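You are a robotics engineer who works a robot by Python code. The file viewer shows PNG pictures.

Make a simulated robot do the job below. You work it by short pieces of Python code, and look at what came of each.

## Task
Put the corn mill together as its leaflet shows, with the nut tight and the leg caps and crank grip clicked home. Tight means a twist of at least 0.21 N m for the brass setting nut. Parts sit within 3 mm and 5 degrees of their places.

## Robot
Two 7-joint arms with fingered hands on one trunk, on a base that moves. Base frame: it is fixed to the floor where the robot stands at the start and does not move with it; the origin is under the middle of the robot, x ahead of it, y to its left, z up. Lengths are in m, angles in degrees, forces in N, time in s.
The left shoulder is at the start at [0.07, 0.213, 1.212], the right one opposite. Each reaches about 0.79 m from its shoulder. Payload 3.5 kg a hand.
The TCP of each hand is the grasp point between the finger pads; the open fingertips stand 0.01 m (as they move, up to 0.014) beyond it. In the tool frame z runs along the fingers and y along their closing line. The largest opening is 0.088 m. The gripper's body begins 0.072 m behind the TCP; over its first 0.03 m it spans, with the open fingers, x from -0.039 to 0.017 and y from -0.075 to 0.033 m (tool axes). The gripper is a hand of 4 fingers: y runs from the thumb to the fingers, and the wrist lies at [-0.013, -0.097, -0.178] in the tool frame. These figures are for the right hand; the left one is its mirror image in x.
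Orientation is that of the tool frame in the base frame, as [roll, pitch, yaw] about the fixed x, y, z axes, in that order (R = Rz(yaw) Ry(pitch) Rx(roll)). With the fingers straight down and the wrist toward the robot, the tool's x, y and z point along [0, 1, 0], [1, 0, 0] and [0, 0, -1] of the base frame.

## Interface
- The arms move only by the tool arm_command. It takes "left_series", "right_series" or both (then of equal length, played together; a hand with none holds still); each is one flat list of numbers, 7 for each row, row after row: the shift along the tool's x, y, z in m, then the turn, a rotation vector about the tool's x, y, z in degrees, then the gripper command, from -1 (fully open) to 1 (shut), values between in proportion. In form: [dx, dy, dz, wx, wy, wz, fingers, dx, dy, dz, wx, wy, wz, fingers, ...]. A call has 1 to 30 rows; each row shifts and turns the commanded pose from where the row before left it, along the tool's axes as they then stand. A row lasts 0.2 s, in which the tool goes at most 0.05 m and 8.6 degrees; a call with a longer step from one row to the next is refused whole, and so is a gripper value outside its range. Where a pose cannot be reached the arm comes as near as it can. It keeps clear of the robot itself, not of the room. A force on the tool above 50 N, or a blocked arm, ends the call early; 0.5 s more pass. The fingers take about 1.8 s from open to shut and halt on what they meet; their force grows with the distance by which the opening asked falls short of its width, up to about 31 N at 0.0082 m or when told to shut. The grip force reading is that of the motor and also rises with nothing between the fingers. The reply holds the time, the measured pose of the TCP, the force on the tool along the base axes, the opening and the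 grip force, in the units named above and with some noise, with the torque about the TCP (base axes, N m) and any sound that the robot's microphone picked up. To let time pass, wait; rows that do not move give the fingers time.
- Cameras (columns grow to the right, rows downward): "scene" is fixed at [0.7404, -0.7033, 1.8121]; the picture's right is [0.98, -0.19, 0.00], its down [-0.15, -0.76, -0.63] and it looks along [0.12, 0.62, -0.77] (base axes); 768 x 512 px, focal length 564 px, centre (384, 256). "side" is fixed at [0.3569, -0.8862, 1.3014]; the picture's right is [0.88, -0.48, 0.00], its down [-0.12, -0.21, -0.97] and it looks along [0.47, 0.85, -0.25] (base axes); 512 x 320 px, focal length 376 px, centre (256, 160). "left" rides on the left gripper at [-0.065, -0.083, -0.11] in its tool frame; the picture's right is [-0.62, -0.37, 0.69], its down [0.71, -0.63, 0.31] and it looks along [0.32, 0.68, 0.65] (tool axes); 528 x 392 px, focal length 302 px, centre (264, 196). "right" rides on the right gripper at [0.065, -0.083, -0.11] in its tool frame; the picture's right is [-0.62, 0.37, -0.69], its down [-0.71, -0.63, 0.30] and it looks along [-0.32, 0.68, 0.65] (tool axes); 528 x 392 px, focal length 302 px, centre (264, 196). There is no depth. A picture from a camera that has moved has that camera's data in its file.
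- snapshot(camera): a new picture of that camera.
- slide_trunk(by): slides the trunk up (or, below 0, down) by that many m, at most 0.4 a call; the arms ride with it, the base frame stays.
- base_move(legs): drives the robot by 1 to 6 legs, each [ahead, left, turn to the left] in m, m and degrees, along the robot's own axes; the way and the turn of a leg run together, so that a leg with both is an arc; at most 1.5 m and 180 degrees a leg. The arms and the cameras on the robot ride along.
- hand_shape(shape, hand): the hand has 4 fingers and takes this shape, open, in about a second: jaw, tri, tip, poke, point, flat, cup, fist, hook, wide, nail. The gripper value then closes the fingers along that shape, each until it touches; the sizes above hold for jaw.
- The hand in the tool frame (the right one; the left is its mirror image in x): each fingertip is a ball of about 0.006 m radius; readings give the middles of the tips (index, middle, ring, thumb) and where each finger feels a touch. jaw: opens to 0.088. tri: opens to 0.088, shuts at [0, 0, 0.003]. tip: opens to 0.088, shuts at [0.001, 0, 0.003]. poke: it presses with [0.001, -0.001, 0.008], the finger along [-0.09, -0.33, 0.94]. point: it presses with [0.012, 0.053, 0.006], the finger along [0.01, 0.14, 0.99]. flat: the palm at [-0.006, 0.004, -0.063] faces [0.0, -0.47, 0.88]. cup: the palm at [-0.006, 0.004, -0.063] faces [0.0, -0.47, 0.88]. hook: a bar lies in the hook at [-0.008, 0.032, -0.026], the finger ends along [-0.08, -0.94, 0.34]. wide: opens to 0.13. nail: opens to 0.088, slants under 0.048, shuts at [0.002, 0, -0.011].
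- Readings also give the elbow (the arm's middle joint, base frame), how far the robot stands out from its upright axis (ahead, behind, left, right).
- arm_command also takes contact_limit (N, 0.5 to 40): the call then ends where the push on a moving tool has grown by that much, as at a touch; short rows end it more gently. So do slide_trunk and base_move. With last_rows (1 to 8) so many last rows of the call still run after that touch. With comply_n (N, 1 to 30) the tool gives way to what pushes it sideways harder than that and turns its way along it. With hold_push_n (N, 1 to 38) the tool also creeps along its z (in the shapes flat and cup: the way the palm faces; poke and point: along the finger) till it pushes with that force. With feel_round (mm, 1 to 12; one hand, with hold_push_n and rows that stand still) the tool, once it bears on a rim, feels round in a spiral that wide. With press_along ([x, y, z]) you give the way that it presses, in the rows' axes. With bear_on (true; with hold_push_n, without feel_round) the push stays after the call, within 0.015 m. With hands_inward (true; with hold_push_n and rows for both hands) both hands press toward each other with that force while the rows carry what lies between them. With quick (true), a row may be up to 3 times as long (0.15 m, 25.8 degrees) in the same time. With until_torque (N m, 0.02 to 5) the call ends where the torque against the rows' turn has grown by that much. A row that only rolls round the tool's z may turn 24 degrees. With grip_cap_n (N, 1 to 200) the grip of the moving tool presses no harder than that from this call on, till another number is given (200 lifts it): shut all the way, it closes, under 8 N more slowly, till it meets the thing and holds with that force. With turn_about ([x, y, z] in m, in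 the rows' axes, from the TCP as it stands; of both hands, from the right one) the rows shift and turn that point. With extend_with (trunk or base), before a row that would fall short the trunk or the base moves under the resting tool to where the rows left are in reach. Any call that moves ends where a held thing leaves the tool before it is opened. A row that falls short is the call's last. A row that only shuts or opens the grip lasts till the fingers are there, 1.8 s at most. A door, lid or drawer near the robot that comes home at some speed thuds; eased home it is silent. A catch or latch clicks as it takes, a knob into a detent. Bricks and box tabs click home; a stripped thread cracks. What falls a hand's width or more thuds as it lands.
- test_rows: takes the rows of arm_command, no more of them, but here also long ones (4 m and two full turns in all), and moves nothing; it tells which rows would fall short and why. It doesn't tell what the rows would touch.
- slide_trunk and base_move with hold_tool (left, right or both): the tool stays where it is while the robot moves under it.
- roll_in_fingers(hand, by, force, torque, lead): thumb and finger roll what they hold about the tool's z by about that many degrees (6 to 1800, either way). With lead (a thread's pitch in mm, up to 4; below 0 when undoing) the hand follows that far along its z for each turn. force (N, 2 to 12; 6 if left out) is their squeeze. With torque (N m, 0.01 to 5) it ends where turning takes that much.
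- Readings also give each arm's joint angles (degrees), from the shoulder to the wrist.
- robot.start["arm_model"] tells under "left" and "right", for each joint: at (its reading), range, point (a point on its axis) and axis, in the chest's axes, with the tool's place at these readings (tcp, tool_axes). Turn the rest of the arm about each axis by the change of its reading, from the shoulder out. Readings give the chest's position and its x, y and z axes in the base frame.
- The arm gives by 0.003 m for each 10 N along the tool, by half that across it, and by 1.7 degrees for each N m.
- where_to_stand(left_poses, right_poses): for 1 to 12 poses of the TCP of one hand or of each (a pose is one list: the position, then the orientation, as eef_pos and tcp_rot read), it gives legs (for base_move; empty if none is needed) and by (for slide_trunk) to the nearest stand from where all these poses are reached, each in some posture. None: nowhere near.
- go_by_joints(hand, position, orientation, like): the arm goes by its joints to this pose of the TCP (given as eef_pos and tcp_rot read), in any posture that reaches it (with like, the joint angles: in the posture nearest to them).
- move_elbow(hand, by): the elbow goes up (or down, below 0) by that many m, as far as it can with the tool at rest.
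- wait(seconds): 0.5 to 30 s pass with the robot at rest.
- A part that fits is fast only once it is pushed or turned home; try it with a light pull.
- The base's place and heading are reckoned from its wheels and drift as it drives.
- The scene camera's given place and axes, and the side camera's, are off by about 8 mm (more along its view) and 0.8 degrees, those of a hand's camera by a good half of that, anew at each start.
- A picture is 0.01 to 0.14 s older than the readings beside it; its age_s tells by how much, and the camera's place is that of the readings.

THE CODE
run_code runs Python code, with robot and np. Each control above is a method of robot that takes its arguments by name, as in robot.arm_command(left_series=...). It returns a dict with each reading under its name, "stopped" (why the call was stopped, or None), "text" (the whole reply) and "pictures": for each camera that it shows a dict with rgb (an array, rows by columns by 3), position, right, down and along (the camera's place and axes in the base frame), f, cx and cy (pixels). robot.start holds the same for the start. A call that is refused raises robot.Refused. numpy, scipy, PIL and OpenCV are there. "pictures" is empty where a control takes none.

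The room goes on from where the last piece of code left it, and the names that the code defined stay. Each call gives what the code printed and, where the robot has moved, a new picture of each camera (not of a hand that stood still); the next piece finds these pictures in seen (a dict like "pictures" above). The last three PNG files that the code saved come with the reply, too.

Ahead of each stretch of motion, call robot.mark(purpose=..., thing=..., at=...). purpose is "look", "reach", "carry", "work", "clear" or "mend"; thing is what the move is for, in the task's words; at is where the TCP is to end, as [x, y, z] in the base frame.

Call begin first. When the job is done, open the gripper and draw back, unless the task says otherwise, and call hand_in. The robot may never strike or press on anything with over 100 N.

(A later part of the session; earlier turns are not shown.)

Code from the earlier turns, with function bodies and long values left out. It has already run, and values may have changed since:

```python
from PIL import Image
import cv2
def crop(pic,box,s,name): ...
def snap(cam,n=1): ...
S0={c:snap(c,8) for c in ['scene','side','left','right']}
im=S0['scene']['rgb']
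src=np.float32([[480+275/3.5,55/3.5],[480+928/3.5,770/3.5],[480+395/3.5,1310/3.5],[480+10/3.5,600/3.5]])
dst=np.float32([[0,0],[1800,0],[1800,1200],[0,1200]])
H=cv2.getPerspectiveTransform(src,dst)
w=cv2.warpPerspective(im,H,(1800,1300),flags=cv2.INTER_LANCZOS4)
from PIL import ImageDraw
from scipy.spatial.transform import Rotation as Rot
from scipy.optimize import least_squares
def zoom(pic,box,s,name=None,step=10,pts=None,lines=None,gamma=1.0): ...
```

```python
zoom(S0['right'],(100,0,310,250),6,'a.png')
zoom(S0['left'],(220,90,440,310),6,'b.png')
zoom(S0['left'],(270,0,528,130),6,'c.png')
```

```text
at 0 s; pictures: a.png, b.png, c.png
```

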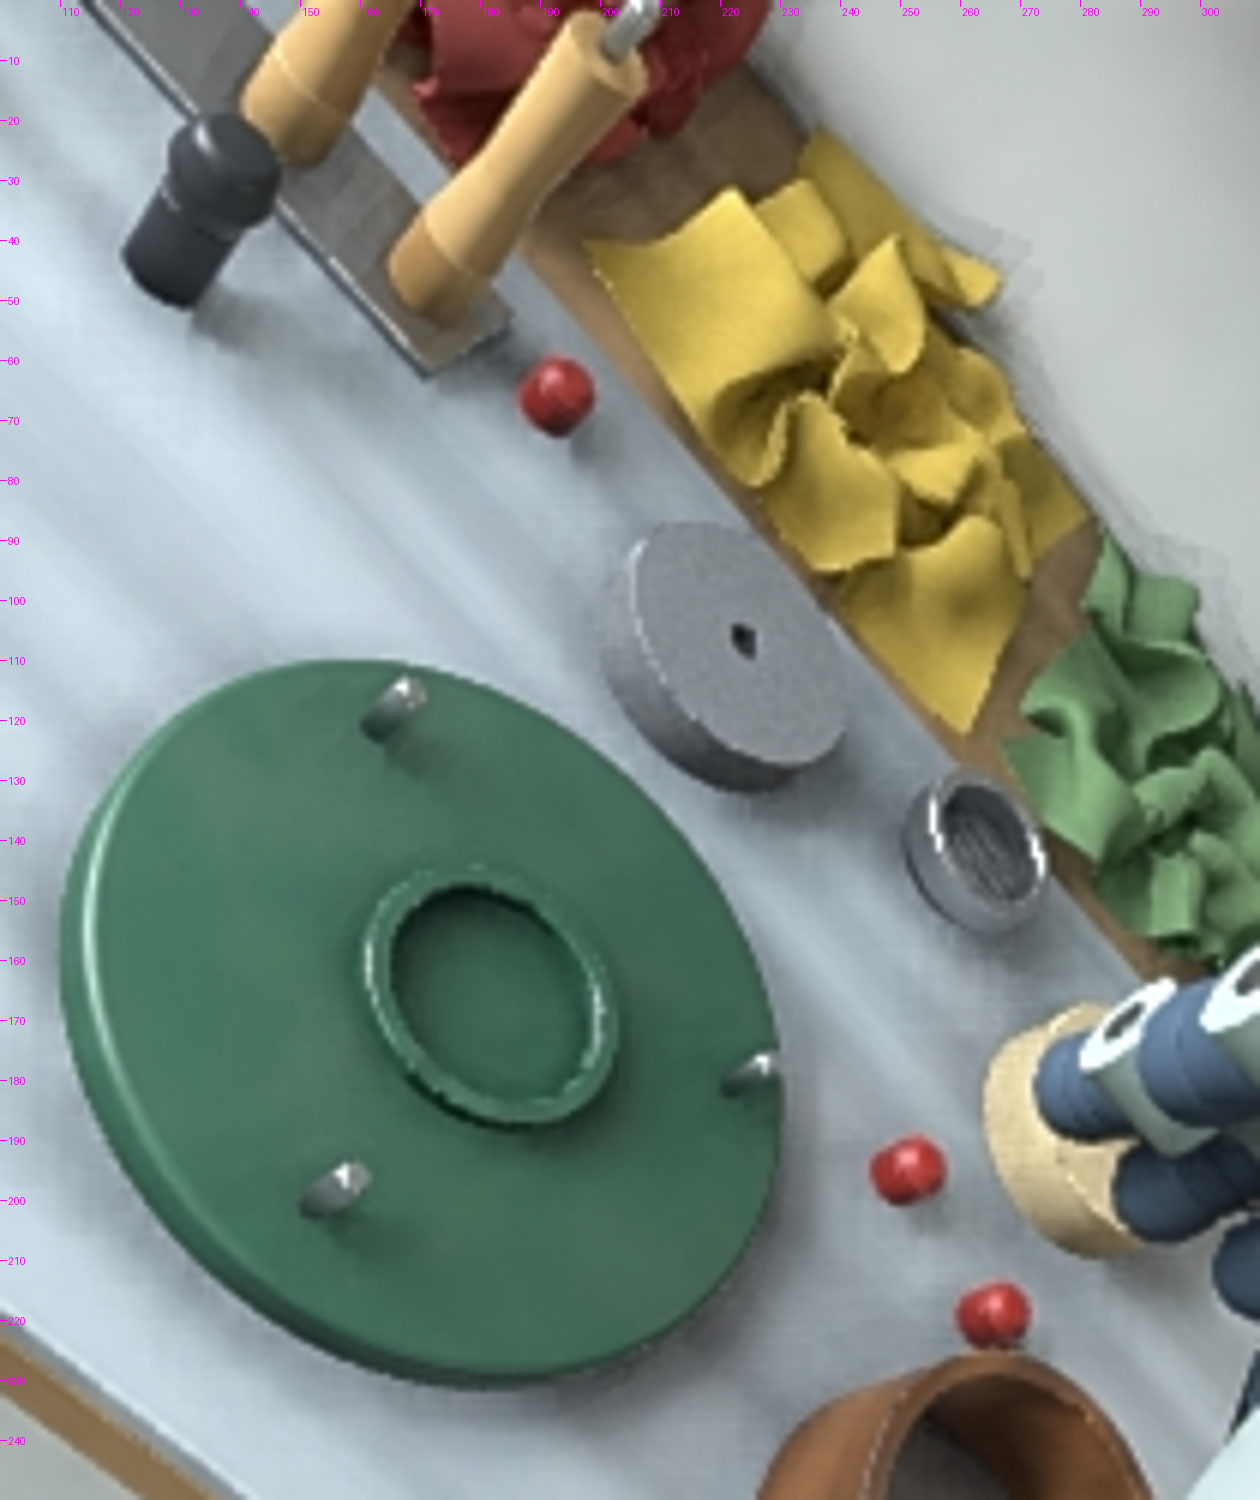

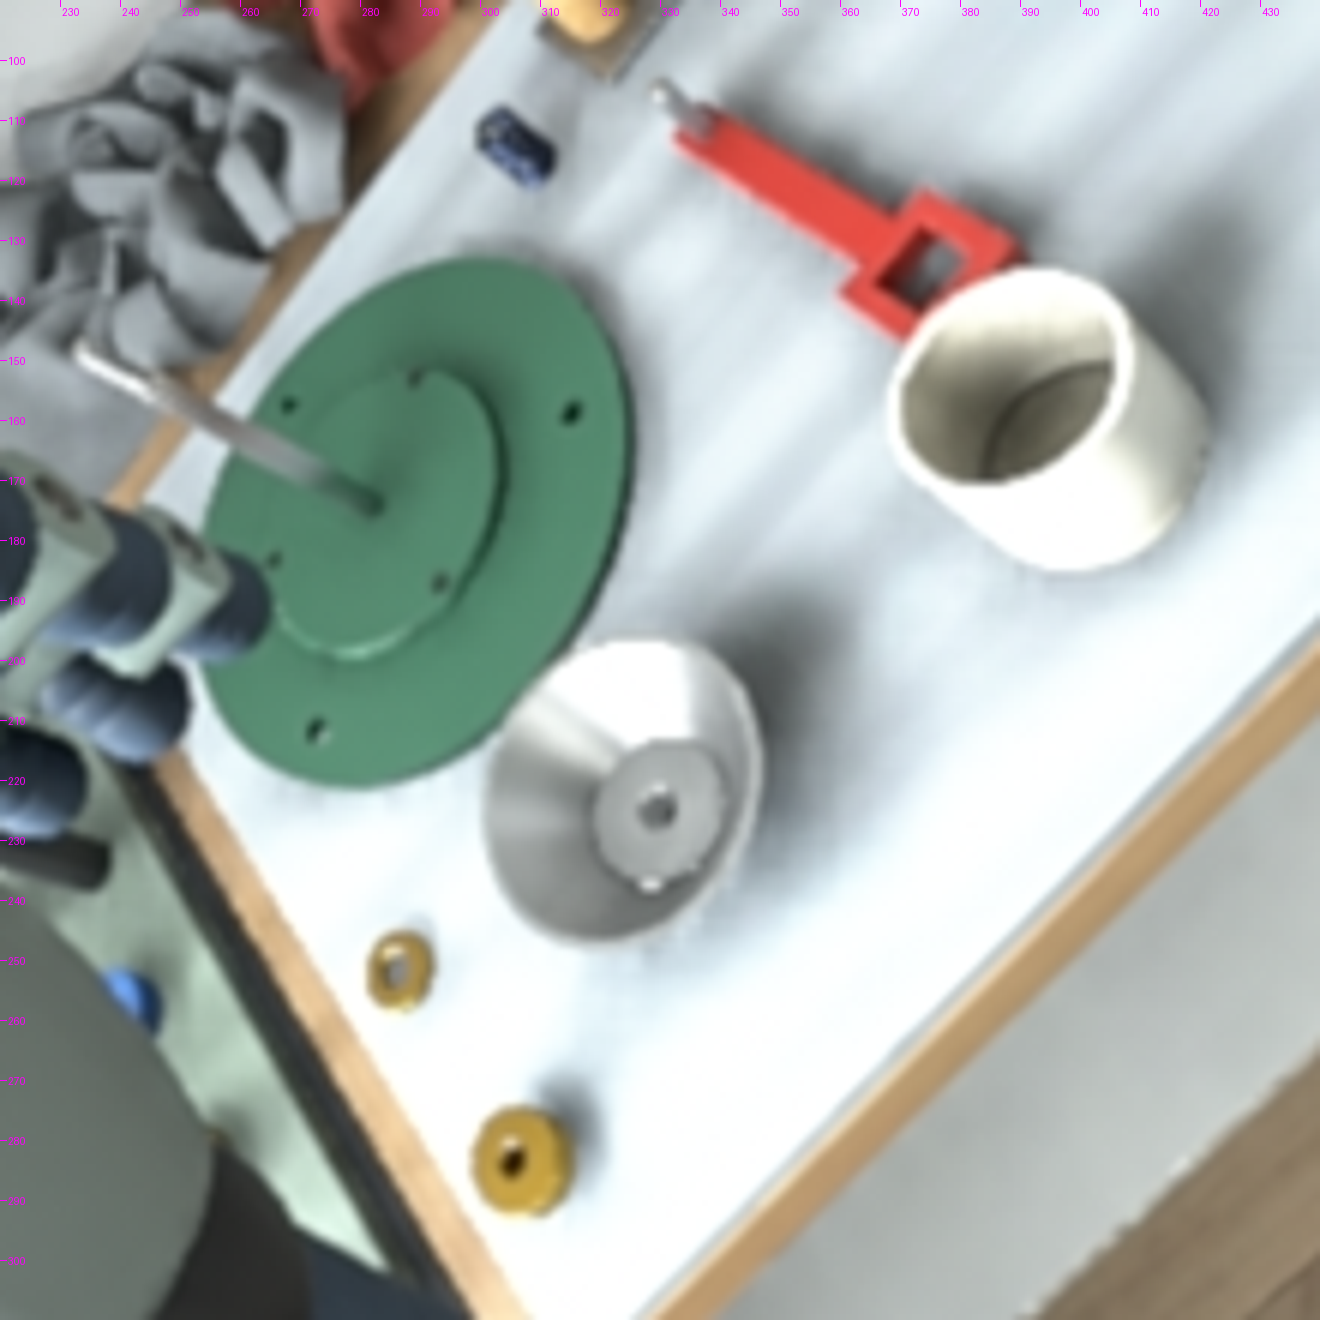

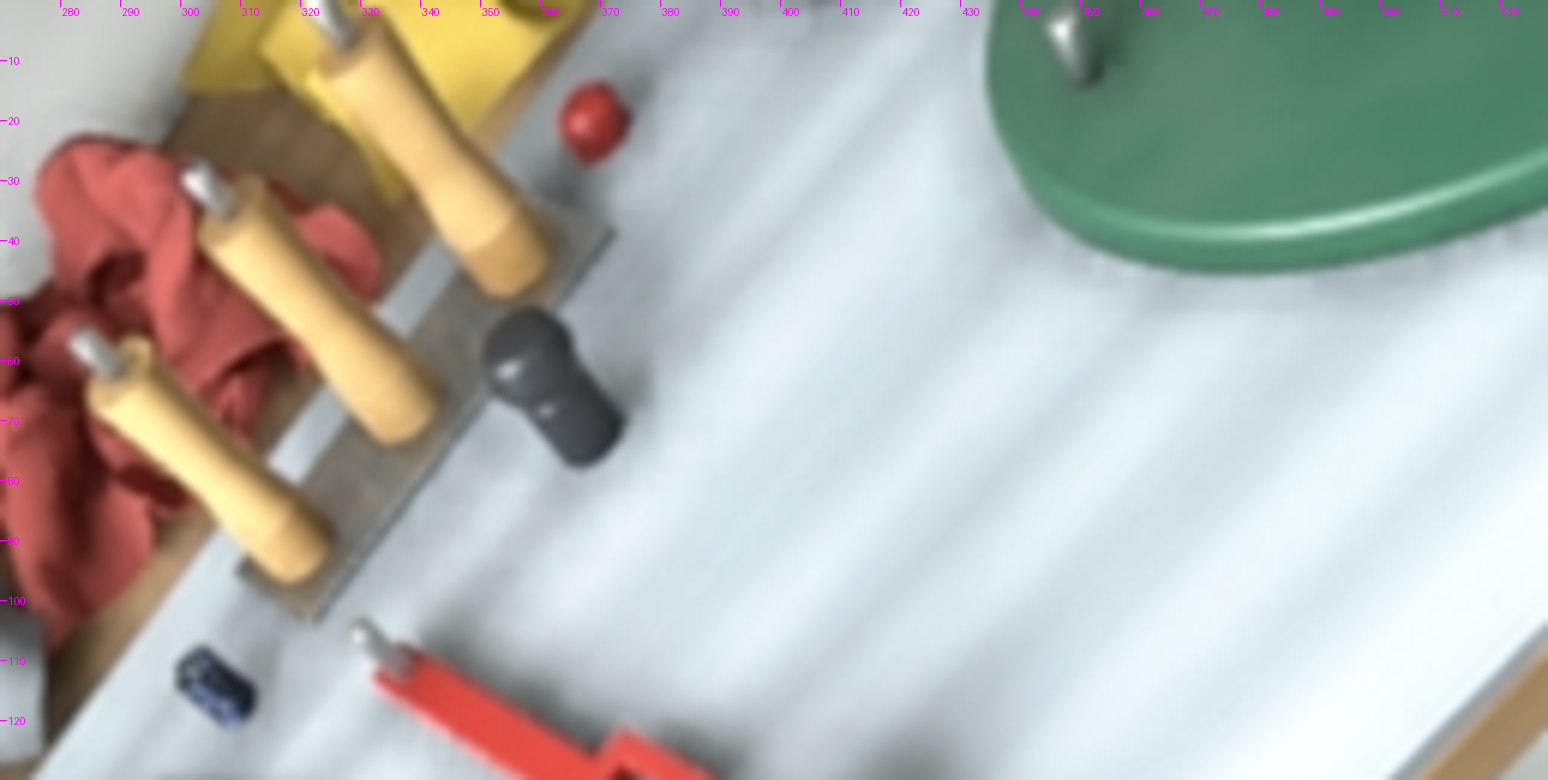

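```python
np.set_printoptions(precision=4,suppress=True,linewidth=160)
def camRT(p): return np.stack([p['right'],p['down'],p['along']],1), np.array(p['position'])
def orth(R):
    U,_,V=np.linalg.svd(R); return U@V
# correction per camera: 6 params in the camera's own frame (t, rotvec)
CAL={c:np.zeros(6) for c in ['scene','side','left','right']}
VIEWS={}  # name -> dict(cam,pic)
def addview(name,cam,pic):
    pic=dict(pic); pic['cam']=cam; VIEWS[name]=pic; return pic
for c in S0: S0[c]=addview(c+'0',c,S0[c])
def pose(v,cal=None):
    v=VIEWS[v] if isinstance(v,str) else v
    R,t=camRT(v); R=orth(R); k=(CAL if cal is None else cal)[v['cam']]
    return R@Rot.from_rotvec(k[3:]).as_matrix(), t+R@k[:3]
def proj(v,X,cal=None):
    v=VIEWS[v] if isinstance(v,str) else v
    R,t=pose(v,cal); Y=(np.asarray(X,float)-t)@R
    return np.stack([v['cx']+v['f']*Y[...,0]/Y[...,2], v['cy']+v['f']*Y[...,1]/Y[...,2]],-1)
def ray(v,uv):
    v=VIEWS[v] if isinstance(v,str) else v
    R,t=pose(v); d=R@np.array([(uv[0]-v['cx'])/v['f'],(uv[1]-v['cy'])/v['f'],1]); return t,d/np.linalg.norm(d)
def onz(v,uv,z):
    t,d=ray(v,uv); return t+d*(z-t[2])/d[2]
def tri(obs):
    A=np.zeros((3,3));b=np.zeros(3)
    for v,uv in obs:
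        t,d=ray(v,uv); M=np.eye(3)-np.outer(d,d); A+=M; b+=M@t
    return np.linalg.solve(A,b)
OBS={}
def ob(view,box,s,**k):
    for n,p in k.items(): OBS.setdefault(n,{})[view]=np.array([box[0]+p[0]/s,box[1]+p[1]/s])
ob('scene0',(250,265),6,pinA=(484,191),pinB=(153,434),pinC=(567,543),bed=(913,275),cap1=(919,70),cap2=(732,764),cap3=(716,936),run=(1026,832),bw=(1298,1098))
ob('scene0',(225,120),7,h1=(609,297),h2=(973,370),h3=(680,558),sp=(733,90),nut=(129,315),wash=(357,298),hop=(276,481),cpin=(813,671),leg1=(1088,467),leg2=(1136,592),leg3=(1183,727),spring=(992,610),grip=(909,862))
ob('side0',(130,135),6,pinA=(657,511),pinB=(481,636),pinC=(828,626),bed=(972,520),cap1=(902,467),sp=(441,93),leg1=(712,170),leg2=(770,192),run=(1266,682),bw=(1548,818),cpin=(561,344),h2=(570,296),h3=(441,362),spring=(637,348),grip=(665,385))
ob('right0',(100,0),6,pinA=(408,688),pinB=(353,1174),pinC=(767,1064),bed=(742,638),cap1=(557,396),cap2=(908,1170),cap3=(993,1315),grip=(224,168))
ob('left0',(220,90),6,h1=(316,731),h2=(289,404),h3=(572,412),sp=(80,352),nut=(513,1161),wash=(399,969),hop=(657,810),cpin=(660,92),spring=(516,147))
ob('left0',(270,0),6,leg1=(82,340),leg2=(195,176),cap1=(594,122),pinA=(1061,27),grip=(528,355))
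cams=['scene','side','left','right']
SIG={'scene':np.r_[.006,.006,.01,[np.radians(.6)]*3],'side':np.r_[.006,.006,.01,[np.radians(.6)]*3],'left':np.r_[.003,.003,.005,[np.radians(.35)]*3],'right':np.r_[.003,.003,.005,[np.radians(.35)]*3]}
PT={}
def BA(extra=None,verbose=True):
    names=[n for n in OBS if len(OBS[n])>=2]
    x0=np.concatenate([CAL[c] for c in cams]+[tri(list(OBS[n].items())) for n in names])
    def unpack(x):
        return {c:x[6*i:6*i+6] for i,c in enumerate(cams)},{n:x[24+3*i:27+3*i] for i,n in enumerate(names)}
    def res(x):
        cal,pt=unpack(x); r=[cal[c]/SIG[c] for c in cams]
        for n in names:
            for v,uv in OBS[n].items(): r.append((proj(v,pt[n],cal)-uv)/0.4)
        for g in (['pinA','pinB','pinC'],['h1','h2','h3'],['cap1','cap2','cap3'],['leg1','leg2']):
            z=np.array([pt[n][2] for n in g]); r.append((z-z.mean())/0.0003)
        if extra: r.append(extra(cal,pt))
        return np.concatenate(r)
    s=least_squares(res,x0,loss='soft_l1',x_scale=0.001)
    cal,pt=unpack(s.x); CAL.update(cal); PT.update(pt)
    if verbose:
        for c in cams: print(c,cal[c][:3]*1000,np.degrees(cal[c][3:]))
        for n in names: print(n,pt[n],{v:np.round(proj(v,pt[n])-uv,1).tolist() for v,uv in OBS[n].items()})
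BA()
```

```text
scene [-1.0384  1.5459 -8.0604] [ 0.0515  0.6358 -0.8888]
side [ 4.9726 -0.2328 12.4241] [-0.0907  0.2637  0.263 ]
left [-1.0659 -1.6192 -2.084 ] [ 0.4087  0.0604 -0.0923]
right [-3.9811  0.785  -0.9688] [-0.1265 -0.1985 -0.3377]
pinA [ 0.7712 -0.0587  0.9048] {'scene0': [0.1, -0.1], 'side0': [-0.2, -0.2], 'right0': [-0.1, 0.0], 'left0': [0.0, -0.1]}
pinB [ 0.6588 -0.1332  0.9049] {'scene0': [0.4, 0.1], 'side0': [-0.0, -0.1], 'right0': [-0.2, 0.1]}
pinC [ 0.7784 -0.1934  0.9049] {'scene0': [-0.5, 0.1], 'side0': [0.2, 0.3], 'right0': [0.1, -0.6]}
bed [ 0.9061 -0.1058  0.8899] {'scene0': [0.0, -0.1], 'side0': [0.2, -0.3], 'right0': [-0.2, 0.3]}
cap1 [ 0.9281 -0.0141  0.877 ] {'scene0': [0.0, 0.1], 'side0': [0.3, 0.1], 'right0': [-0.1, -0.2], 'left0': [0.2, 0.1]}
cap2 [ 0.8186 -0.2602  0.8769] {'scene0': [0.0, -0.2], 'right0': [0.1, 0.1]}
cap3 [ 0.8046 -0.3127  0.8769] {'scene0': [-0.1, 0.0], 'right0': [0.1, -0.1]}
run [ 0.8958 -0.3095  0.9046] {'scene0': [-0.0, -0.0], 'side0': [0.0, 0.0]}
bw [ 0.9597 -0.3869  0.8705] {'scene0': [0.1, 0.1], 'side0': [-0.1, -0.0]}
h1 [0.778  0.3767 0.8762] {'scene0': [-0.0, 0.0], 'left0': [-0.0, -0.0]}
h2 [0.8999 0.3176 0.8762] {'scene0': [0.1, -0.1], 'side0': [-0.3, -0.1], 'left0': [0.0, -0.1]}
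h3 [0.7879 0.2418 0.8763] {'scene0': [0.2, 0.0], 'side0': [-0.0, 0.1], 'left0': [0.1, 0.1]}
sp [0.8221 0.3134 1.0122] {'scene0': [0.0, -0.2], 'side0': [0.2, -0.2], 'left0': [0.3, 0.1]}
nut [0.6107 0.3885 0.8816] {'scene0': [-0.0, 0.1], 'left0': [-0.1, -0.0]}
wash [0.6894 0.3959 0.8715] {'scene0': [-0.1, 0.2], 'left0': [-0.1, -0.0]}
hop [0.6573 0.2958 0.8823] {'scene0': [0.1, -0.2], 'left0': [0.1, 0.0]}
cpin [0.8212 0.153  0.9073] {'scene0': [-0.1, 0.1], 'side0': [-0.1, 0.3], 'left0': [-0.3, -0.1]}
leg1 [0.9065 0.1421 0.993 ] {'scene0': [-0.1, -0.1], 'side0': [0.1, 0.3], 'left0': [-0.1, -0.1]}
leg2 [0.9109 0.0877 0.993 ] {'scene0': [-0.1, 0.0], 'side0': [-0.0, 0.4], 'left0': [-0.2, -0.1]}
spring [0.8859 0.1946 0.8824] {'scene0': [0.1, -0.1], 'side0': [-0.0, -0.1], 'left0': [0.1, 0.0]}
grip [0.8384 0.0655 0.9113] {'scene0': [-0.1, 0.1], 'side0': [-0.0, -0.3], 'right0': [0.2, 0.1], 'left0': [-0.1, 0.2]}
at 0 s; pictures: none, as the robot has not moved
```

```python
from scipy.ndimage import map_coordinates, gaussian_filter
def circ(c,r,a=None,n=72):
    a=np.linspace(0,2*np.pi,n,endpoint=False) if a is None else np.asarray(a)
    return np.stack([c[0]+r*np.cos(a),c[1]+r*np.sin(a),np.full(len(a),c[2])],1)
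def samp(v,uv,sig=0.0):
    v=VIEWS[v] if isinstance(v,str) else v
    if 'f32' not in v: v['f32']=v['rgb'].astype(np.float32)
    im=v['f32']
    return np.stack([map_coordinates(im[...,k],[uv[...,1]-.5,uv[...,0]-.5],order=1,mode='nearest') for k in range(3)],-1)
def edge(v,p,nrm,w=2.5):
    s=np.arange(-w-.75,w+.76,0.25)
    I=samp(v,p[:,None,:]+s[None,:,None]*nrm[:,None,:])
    g=np.linalg.norm(I[:,6:]-I[:,:-6],axis=-1); ss=s[3:-3]
    g=gaussian_filter(g,(0,1.0),mode='nearest')
    k=g.argmax(1); ok=(k>0)&(k<g.shape[1]-1); k=np.clip(k,1,g.shape[1]-2); i=np.arange(len(k))
    a,b,c=g[i,k-1],g[i,k],g[i,k+1]; d=0.5*(a-c)/np.minimum(a-2*b+c,-1e-6)
    return ss[k]+0.25*d,b*ok
def arcangles(v,c,arc,n):
    # arc in degrees relative to the direction towards the camera (0 = near side)
    t=pose(v)[1]; a0=np.arctan2(t[1]-c[1],t[0]-c[0])
    return np.concatenate([a0+np.radians(np.linspace(lo,hi,max(3,int(n*(hi-lo)/360)))) for lo,hi in arc])
def fitcirc(views,x0,free='xyzr',w=2.5,n=72,thr=12,it=4,show=False):
    x=np.array(x0,float); idx=['xyzr'.index(k) for k in free]
    for i in range(it):
        D=[]
        for v,arc in views.items():
            a=arcangles(v,x,arc or [(-180,175)],n)
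            p=proj(v,circ(x,x[3],a)); q=proj(v,circ(x,x[3],a+.01))-p; q/=np.linalg.norm(q,axis=1)[:,None]
            nr=np.stack([q[:,1],-q[:,0]],1); s,g=edge(v,p,nr,w if i<2 else min(w,1.5)); m=g>thr
            D.append((v,a[m],(p+s[:,None]*nr)[m],nr[m]))
        def res(y):
            z=x.copy(); z[idx]=y
            return np.concatenate([((proj(v,circ(z,z[3],a))-e)*nr).sum(1) for v,a,e,nr in D])
        s=least_squares(res,x[idx],loss='cauchy',f_scale=0.4,x_scale=0.001); x[idx]=s.x
    if show: print('fit',x,'n',len(s.fun),'med',np.round(np.median(abs(s.fun)),2))
    return x
def circpts(obs,x0,free='xyzr'):
    x=np.array(x0,float); idx=['xyzr'.index(k) for k in free]
    def res(y):
        z=x.copy(); z[idx]=y
        return np.array([np.linalg.norm(onz(v,uv,z[2])[:2]-z[:2])-z[3] for v,uv in obs])
    x[idx]=least_squares(res,x[idx],x_scale=.001).x; return x
def Z(view,box,s,pts): return [(view,(box[0]+p[0]/s,box[1]+p[1]/s)) for p in pts]
sa=lambda *p:Z('scene0',(250,265),6,p); sb=lambda *p:Z('scene0',(225,120),7,p); sd=lambda *p:Z('side0',(130,135),6,p); ra=lambda *p:Z('right0',(100,0),6,p); lb=lambda *p:Z('left0',(220,90),6,p)
C={}
C['cuptop']=circpts(sb((173,715),(265,645),(356,705),(262,783))+lb((887,400),(1035,267),(1134,350),(975,497))+sd((176,385),(240,362),(298,380),(235,402)),[.64,.16,.92,.028])
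C['ringtop']=circpts(sa((296,430),(410,322),(520,410),(400,514))+ra((362,960),(465,865),(620,1020),(520,1122))+sd((565,630),(660,588),(745,628),(655,668)),[.736,-.128,.89,.033])
C['basetop']=circpts(sa((93,450),(420,174),(718,400),(390,703))+ra((88,930),(340,660),(783,1060),(490,1370))+sd((410,665),(660,539),(904,648),(640,765)),[.736,-.128,.885,.1])
C['bedtop']=circpts(sa((786,280),(915,171),(1046,280),(915,386))+ra((630,580),(700,522),(847,700),(775,765))+sd((880,525),(975,487),(1072,525),(975,560)),[.906,-.106,.89,.04])
C['runtop']=circpts(sa((875,850),(1020,711),(1174,855),(1025,990))+sd((1145,712),(1260,653),(1386,715),(1270,768)),[.896,-.31,.895,.04])
C['hooptop']=circpts(sa((174,1040),(405,809),(626,1020),(385,1243))+sd((690,820),(880,720),(1074,815),(890,928)),[.71,-.33,.92,.06])
C['hoopin']=circpts(sa((199,1040),(405,831),(594,1020),(385,1215))+sd((714,820),(880,736),(1050,815),(890,912)),[.71,-.33,.92,.05])
C['sievetop']=circpts(sa((1007,535),(1098,459),(1193,540),(1100,624))+ra((922,810),(965,768),(1047,865),(1005,912))+sd((1122,595),(1190,567),(1262,597),(1192,622)),[.95,-.2,.89,.028])
C['hoptop']=circpts(sb((138,440),(275,347),(399,425),(260,531))+lb((481,810),(640,637),(763,760),(595,943))+sd((102,330),(175,303),(245,318),(170,348)),[.657,.296,.91,.04])
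C['decktop']=circpts(sb((482,425),(760,226),(1032,400),(740,607))+lb((480,257),(627,440),(355,787))+sd((288,330),(460,270),(617,318),(450,375)),[.822,.312,.876,.09])
C['bosstop']=circpts(sb((604,400),(755,294),(904,385),(750,496))+lb((496,470),(350,655),(430,372))+sd((362,320),(538,310),(450,340)),[.822,.312,.882,.05])
for k,v in C.items(): print(k,v)
print('mat corner',tri([('scene0',(225+1030/7,120+155/7)),('side0',(130+550/6,135+250/6))]), tri([('scene0',(225+1030/7,120+155/7)),('left0',(220+143/6,90+500/6))]))
print('mat corner2',onz('scene0',(494.5,462),.868),'left edge',onz('scene0',(266,500),.868),onz('scene0',(228,200),.868))
print('shelf corner',tri([('scene0',(480+385/3.5,1350/3.5)),('side0',(310+1025/7,10+1015/7)),('right0',(300+570/5,685/5))]))
print('leaflet top right',tri([('scene0',(480+928/3.5,770/3.5)),('side0',(310+1262/7,10-20/7))]))
for z in (0.1,0.2,0.3): print('robot base front',z,onz('scene0',(172,440),z),onz('scene0',(147,395),z))
zoom(S0['side'],(0,0,512,320),3,'a.png',step=20)
zoom(S0['right'],(0,150,528,392),3,'b.png',step=20)
zoom(S0['scene'],(0,0,300,512),3,'c.png',step=20)
```

```text
cuptop [0.6506 0.1548 0.9178 0.0289]
ringtop [ 0.7366 -0.1295  0.8884  0.036 ]
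basetop [ 0.7365 -0.1297  0.8826  0.0989]
bedtop [ 0.9071 -0.1066  0.8883  0.0424]
runtop [ 0.896  -0.309   0.8939  0.0437]
hooptop [ 0.713  -0.3368  0.9174  0.0611]
hoopin [ 0.7125 -0.3364  0.9165  0.0532]
sievetop [ 0.9434 -0.2119  0.8884  0.0286]
hoptop [0.6569 0.2942 0.9048 0.0418]
decktop [0.8229 0.3121 0.8753 0.0963]
bosstop [0.8224 0.3139 0.8799 0.0517]
mat corner [0.9421 0.4414 0.8661] [0.9306 0.3958 0.8895]
mat corner2 [ 1.0004 -0.4174  0.868 ] left edge [ 0.6201 -0.4098  0.868 ] [0.5696 0.2864 0.868 ]
shelf corner [ 1.0959 -0.4164  1.1091]
leaflet top right [ 1.1752 -0.3974  1.4091]
robot base front 0.1 [0.2498 0.0628 0.1   ] [0.1632 0.2304 0.1   ]
robot base front 0.2 [0.2783 0.0178 0.2   ] [0.1967 0.1756 0.2   ]
robot base front 0.3 [ 0.3067 -0.0271  0.3   ] [0.2302 0.1209 0.3   ]
at 0 s; pictures: a.png, b.png, c.png
```

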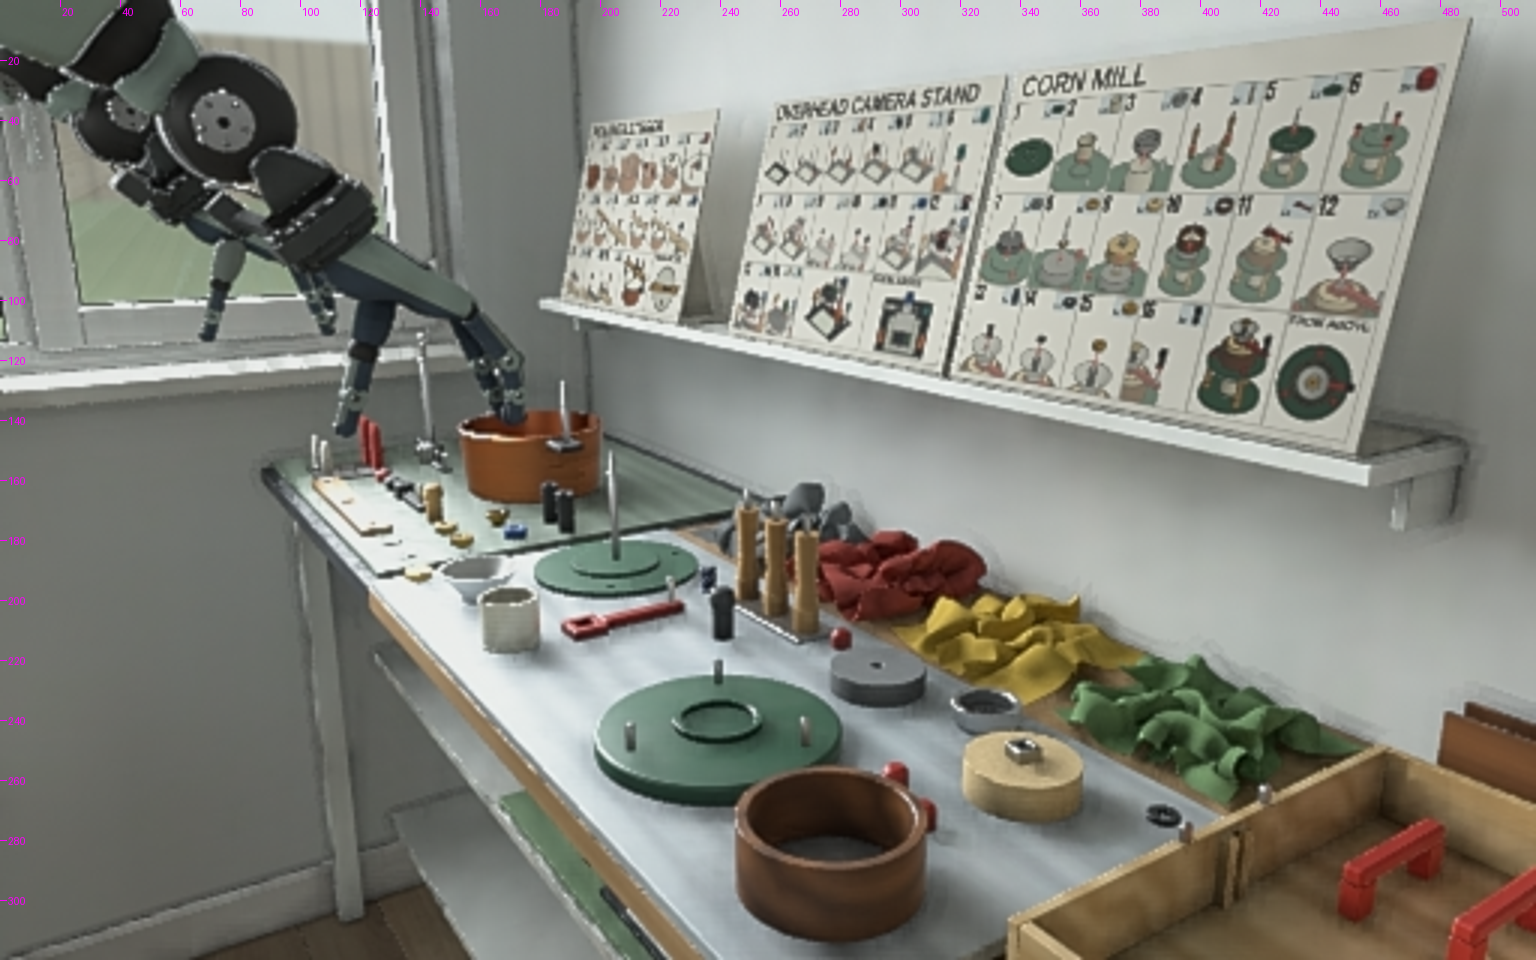

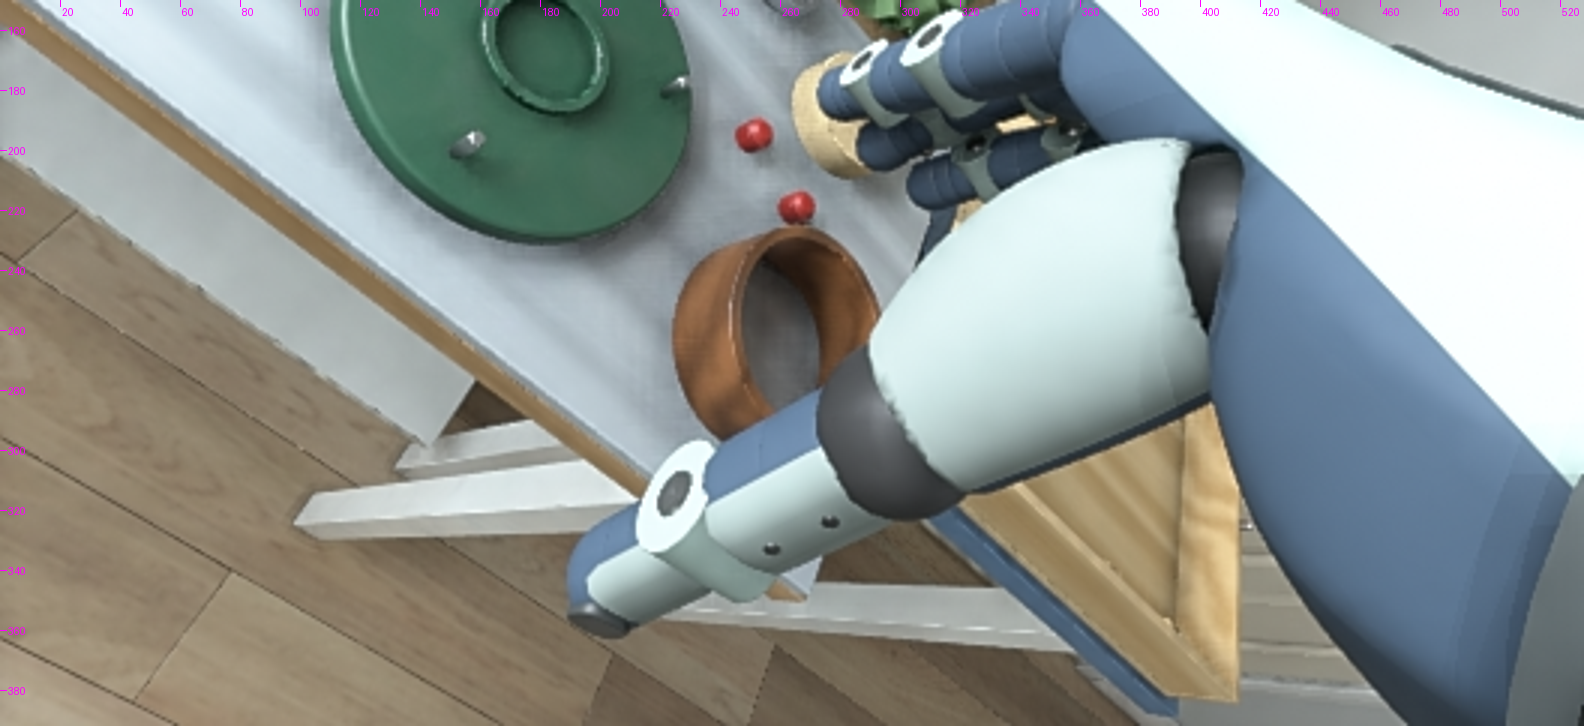

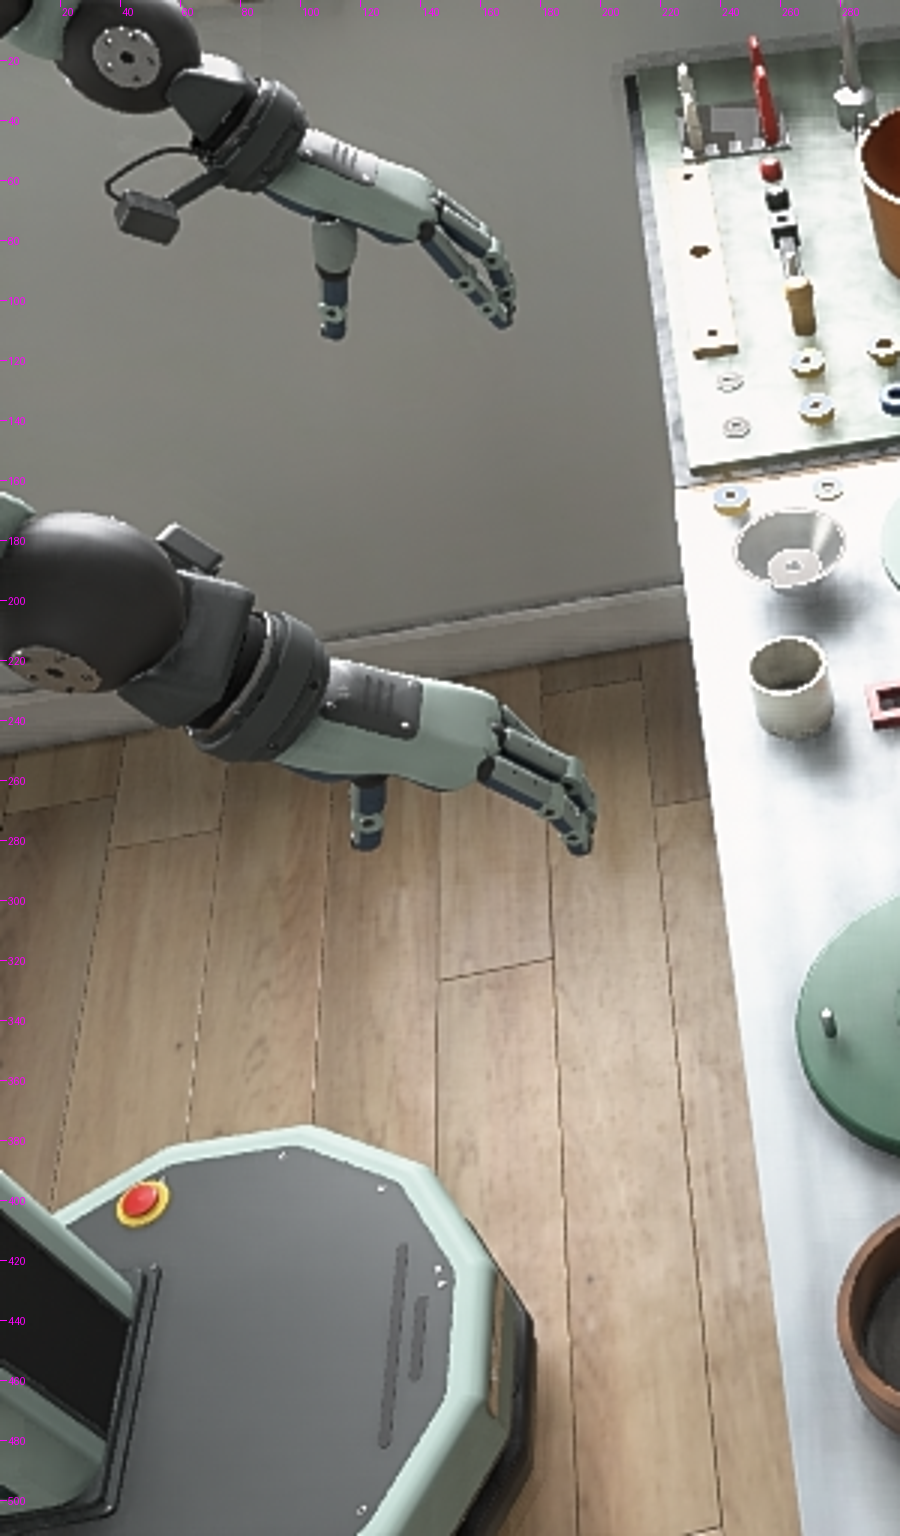

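```python
AM=robot.start['arm_model']
def Rz(d): return Rot.from_euler('z',d,degrees=True).as_matrix()
R0=np.array([[0,1,0],[1,0,0],[0,0,-1.]])
def ori(yaw,tilt=0,pitch=0,hand='right'):
    # tilt>0: hand leans away from its index side about the closing line; pitch>0: fingers point forward
    s=1 if hand=='right' else -1
    return Rz(yaw)@R0@Rot.from_euler('x',-pitch,degrees=True).as_matrix()@Rot.from_euler('y',s*tilt,degrees=True).as_matrix()
def rpy(R): return Rot.from_matrix(R).as_euler('xyz',degrees=True)
def mat(e): return Rot.from_euler('xyz',e,degrees=True).as_matrix()
def rodr(a,t):
    K=np.array([[0,-a[2],a[1]],[a[2],0,-a[0]],[-a[1],a[0],0]]); return np.eye(3)+np.sin(t)*K+(1-np.cos(t))*K@K
def fk(h,q):
    m=AM[h]; R=np.eye(3); t=np.zeros(3); pts=[];ax=[]
    for i in range(7):
        p=np.array(m['point'][i]); a=np.array(m['axis'][i]); a=a/np.linalg.norm(a)
        pts.append(R@p+t); ax.append(R@a)
        Ri=rodr(a,np.radians(q[i]-m['at'][i])); t=R@(p-Ri@p)+t; R=R@Ri
    return R@np.array(m['tcp'])+t, R@np.array(m['tool_axes']).T, np.array(pts), np.array(ax)
def ik(h,p,R,q0,chest,it=60,pref=None):
    rng=np.array(AM[h]['range']); lo,hi=rng[:,0]+3,rng[:,1]-3; q=np.clip(np.array(q0,float),lo,hi); p=np.array(p)-chest
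    for i in range(it):
        t,Rc,pts,ax=fk(h,q); e=np.r_[p-t,0.2*Rot.from_matrix(R@Rc.T).as_rotvec()]
        if np.linalg.norm(e)<2e-4: break
        J=np.vstack([np.cross(ax,t-pts).T,0.2*ax.T])
        for k in range(3):
            dq=J.T@np.linalg.solve(J@J.T+2e-4*np.eye(6),e)
            bad=((q<=lo)&(dq<0))|((q>=hi)&(dq>0))
            if not bad.any(): break
            J[:,bad]=0
        dq=np.degrees(dq); dq*=min(1,20/abs(dq).max()); q=np.clip(q+dq,lo,hi)
    return q,np.linalg.norm(e),pts+chest
print(ori(0,32)[:,2],ori(0,32,hand='left')[:,2],ori(0,0,20)[:,2])
M=np.array([.7365,-.129])
L={'cup':([.651,.155,.905],-20),'cupP':([*M,.925],-40),'leg1':([.907,.142,.965],-10),'leg3':([.915,.033,.965],-10),'legA':([.771,-.059,.98],-30),'legB':([.659,-.133,1.02],-40),
 'deck':([.822,.313,.99],0),'deckP':([*M,1.15],-60),'wash':([.689,.396,.87],0),'top':([*M,1.16],-40),'crank':([.77,.15,.875],-87),'crankP':([.735,-.08,1.16],3),'hop':([.657,.294,.9],0),'hopP':([*M,1.19],-40),'spring':([.886,.195,.89],-10),'nut':([.611,.389,.876],0),'grip':([.838,.066,.91],-20),'gripP':([.73,-.03,1.14],-30)}
Rr={'sieve':([.943,-.212,.88],10,0),'sieveP':([*M,.95],20,0),'leg3':([.915,.033,.965],30,0),'legC':([.778,-.193,.98],30,0),'cap1':([.928,-.014,.878],45,0),'cap3':([.805,-.313,.878],20,0),'capA':([.771,-.059,1.01],60,0),'capB':([.659,-.133,1.01],60,0),'bed':([.907,-.107,.885],30,32),'bedP':([*M,1.17],20,32),'bedP2':([*M,1.02],20,32),'run':([.896,-.309,.885],0,32),'hoop':([.713,-.337,.9],0,32),'hoopP':([*M,1.19],10,32),'bw':([.96,-.387,.87],0,0),'top':([*M,1.15],30,0)}
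for st in [(.27,-.05,1.21),(.27,-.05,1.1),(.30,-.05,1.15),(.27,-.02,1.15)]:
    out=[]
    for n,(p,y) in L.items():
        q,e,_=ik('left',p,ori(y),AM['left']['at'],np.array(st))
        if e>1e-3: out.append(('L',n,round(e,3)))
    for n,(p,y,t) in Rr.items():
        q,e,_=ik('right',p,ori(y,t),AM['right']['at'],np.array(st))
        if e>1e-3: out.append(('R',n,round(e,3)))
    print(st,out)
r=robot.where_to_stand(left_poses=[[*L[n][0],*rpy(ori(L[n][1]))] for n in ['cup','leg1','leg3','deck','deckP','wash','crank','crankP','hopP','spring','nut','grip']],right_poses=[[*Rr[n][0],*rpy(ori(Rr[n][1],Rr[n][2]))] for n in ['sieve','cap1','bed','bedP','run','hoop','hoopP','bw']])
print(r['text'])
```

```text
[ 0.      0.5299 -0.848 ] [ 0.     -0.5299 -0.848 ] [ 0.342   0.     -0.9397]
(0.27, -0.05, 1.21) []
(0.27, -0.05, 1.1) [('L', 'cup', np.float64(0.013))]
(0.3, -0.05, 1.15) [('L', 'cup', np.float64(0.028))]
(0.27, -0.02, 1.15) [('L', 'cup', np.float64(0.009))]
legs: [[0.3, -0.15, 0.0], [0.0, 0.0, 15.0]]
by: 0.0
at 0 s; pictures: scene, side
```

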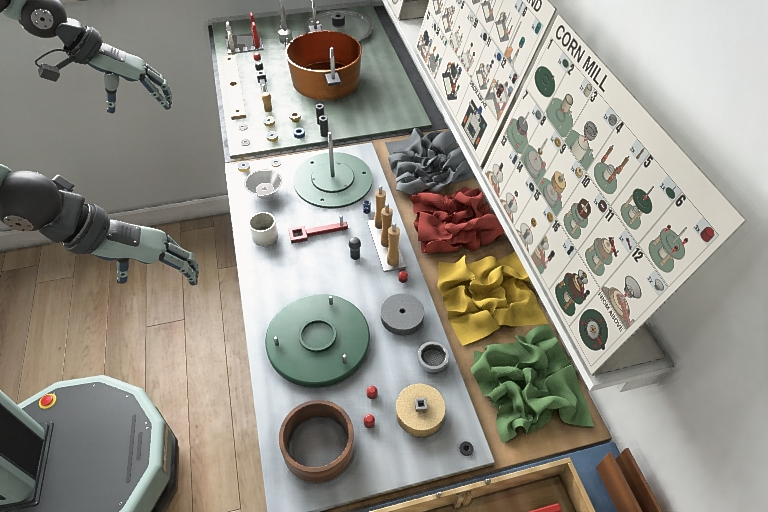

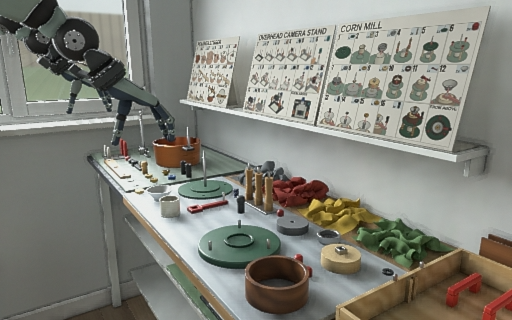

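```python
import time
def margin(h,p,R,st,hd,q0=None):
    # best joint margin along the self-motion
    Rb=Rz(hd); pl=Rb.T@(np.array(p)-np.array(st)); Rl=Rb.T@R
    rng=np.array(AM[h]['range']); q,e,_=ik(h,pl,Rl,AM[h]['at'] if q0 is None else q0,np.zeros(3))
    if e>1e-3: return -1,q
    best=(-1,q)
    for sg in (1,-1):
        qq=q.copy(); prev=None
        for i in range(14):
            m=np.minimum(qq-rng[:,0],rng[:,1]-qq).min()
            if m>best[0]: best=(m,qq.copy())
            t,Rc,pts,ax=fk(h,qq); J=np.vstack([np.cross(ax,t-pts).T,0.2*ax.T]); n=np.linalg.svd(J)[2][-1]
            n=n*(sg*np.sign(n[2]) if prev is None else np.sign(n@prev)); prev=n
            qq,e,_=ik(h,pl,Rl,qq+10*n,np.zeros(3),it=5)
            if e>1e-3: break
    return best
t0=time.time()
for st,hd in [((.27,-.05,1.21),0),((.275,-.08,1.21),5),((.29,-.08,1.21),5),((.275,-.08,1.26),5)]:
    print(st,hd,{n:int(margin('left',p,ori(y),st,hd)[0]) for n,(p,y) in L.items()},{n:int(margin('right',p,ori(y,t),st,hd)[0]) for n,(p,y,t) in Rr.items()})
print(time.time()-t0)
```

```text
(0.27, -0.05, 1.21) 0 {'cup': 6, 'cupP': 33, 'leg1': 50, 'leg3': 38, 'legA': 38, 'legB': 25, 'deck': 42, 'deckP': 36, 'wash': 36, 'top': 32, 'crank': 59, 'crankP': 20, 'hop': 14, 'hopP': 31, 'spring': 59, 'nut': 24, 'grip': 49, 'gripP': 29} {'sieve': 44, 'sieveP': 24, 'leg3': 13, 'legC': 32, 'cap1': 14, 'cap3': 45, 'capA': 43, 'capB': 12, 'bed': 39, 'bedP': 29, 'bedP2': 27, 'run': 66, 'hoop': 32, 'hoopP': 26, 'bw': 42, 'top': 27}
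(0.275, -0.08, 1.21) 5 {'cup': 10, 'cupP': 32, 'leg1': 48, 'leg3': 36, 'legA': 38, 'legB': 23, 'deck': 46, 'deckP': 36, 'wash': 43, 'top': 32, 'crank': 55, 'crankP': 21, 'hop': 19, 'hopP': 31, 'spring': 56, 'nut': 30, 'grip': 50, 'gripP': 30} {'sieve': 49, 'sieveP': 20, 'leg3': 18, 'legC': 26, 'cap1': 22, 'cap3': 39, 'capA': 39, 'capB': 8, 'bed': 48, 'bedP': 24, 'bedP2': 21, 'run': 65, 'hoop': 23, 'hoopP': 21, 'bw': 55, 'top': 24}
(0.29, -0.08, 1.21) 5 {'cup': 7, 'cupP': 33, 'leg1': 49, 'leg3': 37, 'legA': 35, 'legB': 21, 'deck': 44, 'deckP': 36, 'wash': -1, 'top': 33, 'crank': 56, 'crankP': 20, 'hop': 16, 'hopP': 32, 'spring': 57, 'nut': 28, 'grip': 48, 'gripP': 27} {'sieve': 49, 'sieveP': 17, 'leg3': 21, 'legC': 23, 'cap1': 27, 'cap3': 35, 'capA': 36, 'capB': 4, 'bed': 51, 'bedP': 21, 'bedP2': 18, 'run': 61, 'hoop': 21, 'hoopP': 18, 'bw': 61, 'top': 21}
(0.275, -0.08, 1.26) 5 {'cup': 16, 'cupP': 35, 'leg1': 48, 'leg3': 37, 'legA': 40, 'legB': 25, 'deck': 54, 'deckP': 36, 'wash': 49, 'top': 32, 'crank': 53, 'crankP': 21, 'hop': 25, 'hopP': 32, 'spring': 56, 'nut': 35, 'grip': 51, 'gripP': 28} {'sieve': 49, 'sieveP': 24, 'leg3': 18, 'legC': 29, 'cap1': 16, 'cap3': 44, 'capA': 41, 'capB': 10, 'bed': 42, 'bedP': 22, 'bedP2': 23, 'run': 69, 'hoop': 32, 'hoopP': 18, 'bw': 48, 'top': 20}
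10.186358451843262
at 0 s; pictures: none, as the robot has not moved
```

```python
ST={}
def upd(r):
    for k,v in r.items():
        if k not in('pictures','text'): ST[k]=v
    return r
upd(robot.start)
def show(r,h=None):
    hs=[h] if h else ['left','right']
    print('t',r.get('t'),'stopped',r.get('stopped'))
    skip=('t:','left_','right_','trunk travel','robot x','stands out','chest ')
    for l in r['text'].split('\n'):
        if l.strip() and not l.startswith(skip): print('  >',l)
    for h in hs:
        print(' ',h,r.get(h+'_eef_pos'),r.get(h+'_tcp_rot'),'F',r.get(h+'_wrist_force'),'T',r.get(h+'_wrist_torque'),'w',r.get(h+'_width'),'g',r.get(h+'_finger_force'),'q',r.get(h+'_joint angles'),'el',r.get(h+'_elbow'))
robot.mark(purpose='reach',thing='cup',at=[0.71,0.19,1.18])
r=upd(robot.base_move(legs=[[0.255,-0.072,3.0]])); print(r['text'])
for i in range(4):
    p=robot.snapshot(camera='left')['pictures']['left']; print(p['position'],p['along'],p['age_s'])
```

```text
t: 2.6
left_eef_pos: [0.7153, 0.1945, 1.1824]
left_tcp_rot: [-179.8, 0.1, 92.9]
left_wrist_force: [0.9, 0.1, 0.5]
left_wrist_torque: [0.03, -0.01, 0.02]
left_width: 0.0874
left_finger_force: 0.0
left_shape: jaw
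left_fingertips: [[-0.0043, 0.0485, 0.0015], [0.0089, 0.0501, 0.0032], [0.0236, 0.0507, 0.0002], [-0.0009, -0.0502, 0.0008]]
left_joint angles: [161.9, 43.8, 43.4, 119.3, 60.4, -11.7, -21.6]
left_elbow: [0.3967, 0.3466, 1.4204]
right_eef_pos: [0.7862, -0.1956, 1.1643]
right_tcp_rot: [-179.8, 0.1, 92.8]
right_wrist_force: [-0.1, -0.2, 0.5]
right_wrist_torque: [-0.01, 0.02, 0.0]
right_width: 0.0878
right_finger_force: 0.0
right_shape: jaw
right_fingertips: [[0.0055, 0.0485, 0.0026], [-0.0091, 0.0508, 0.0027], [-0.0234, 0.0491, -0.0001], [0.0003, -0.0496, 0.0005]]
right_joint angles: [153.1, 25.1, 42.4, 109.6, 49.3, -11.3, -11.5]
right_elbow: [0.4882, -0.3714, 1.4476]
trunk travel left (down, up): [-0.775, 0.065]
robot x, y, heading: [0.2599, -0.0636, 3.0]
stands out: [0.585, 0.265, 0.478, 0.393]
chest position: [0.262, -0.063, 1.2116]
chest axes: [[0.9987, 0.0505, -0.0037], [-0.0505, 0.9987, -0.0002], [0.0037, 0.0004, 1.0]]
[0.6363 0.1266 1.2912] [ 0.6651  0.3579 -0.6554] 0.047
[0.6363 0.1266 1.2912] [ 0.6651  0.3579 -0.6554] 0.047
[0.6363 0.1266 1.2912] [ 0.6651  0.3579 -0.6554] 0.047
[0.6363 0.1266 1.2912] [ 0.6651  0.3579 -0.6554] 0.047
at 3 s; pictures: scene, right, left, side
```

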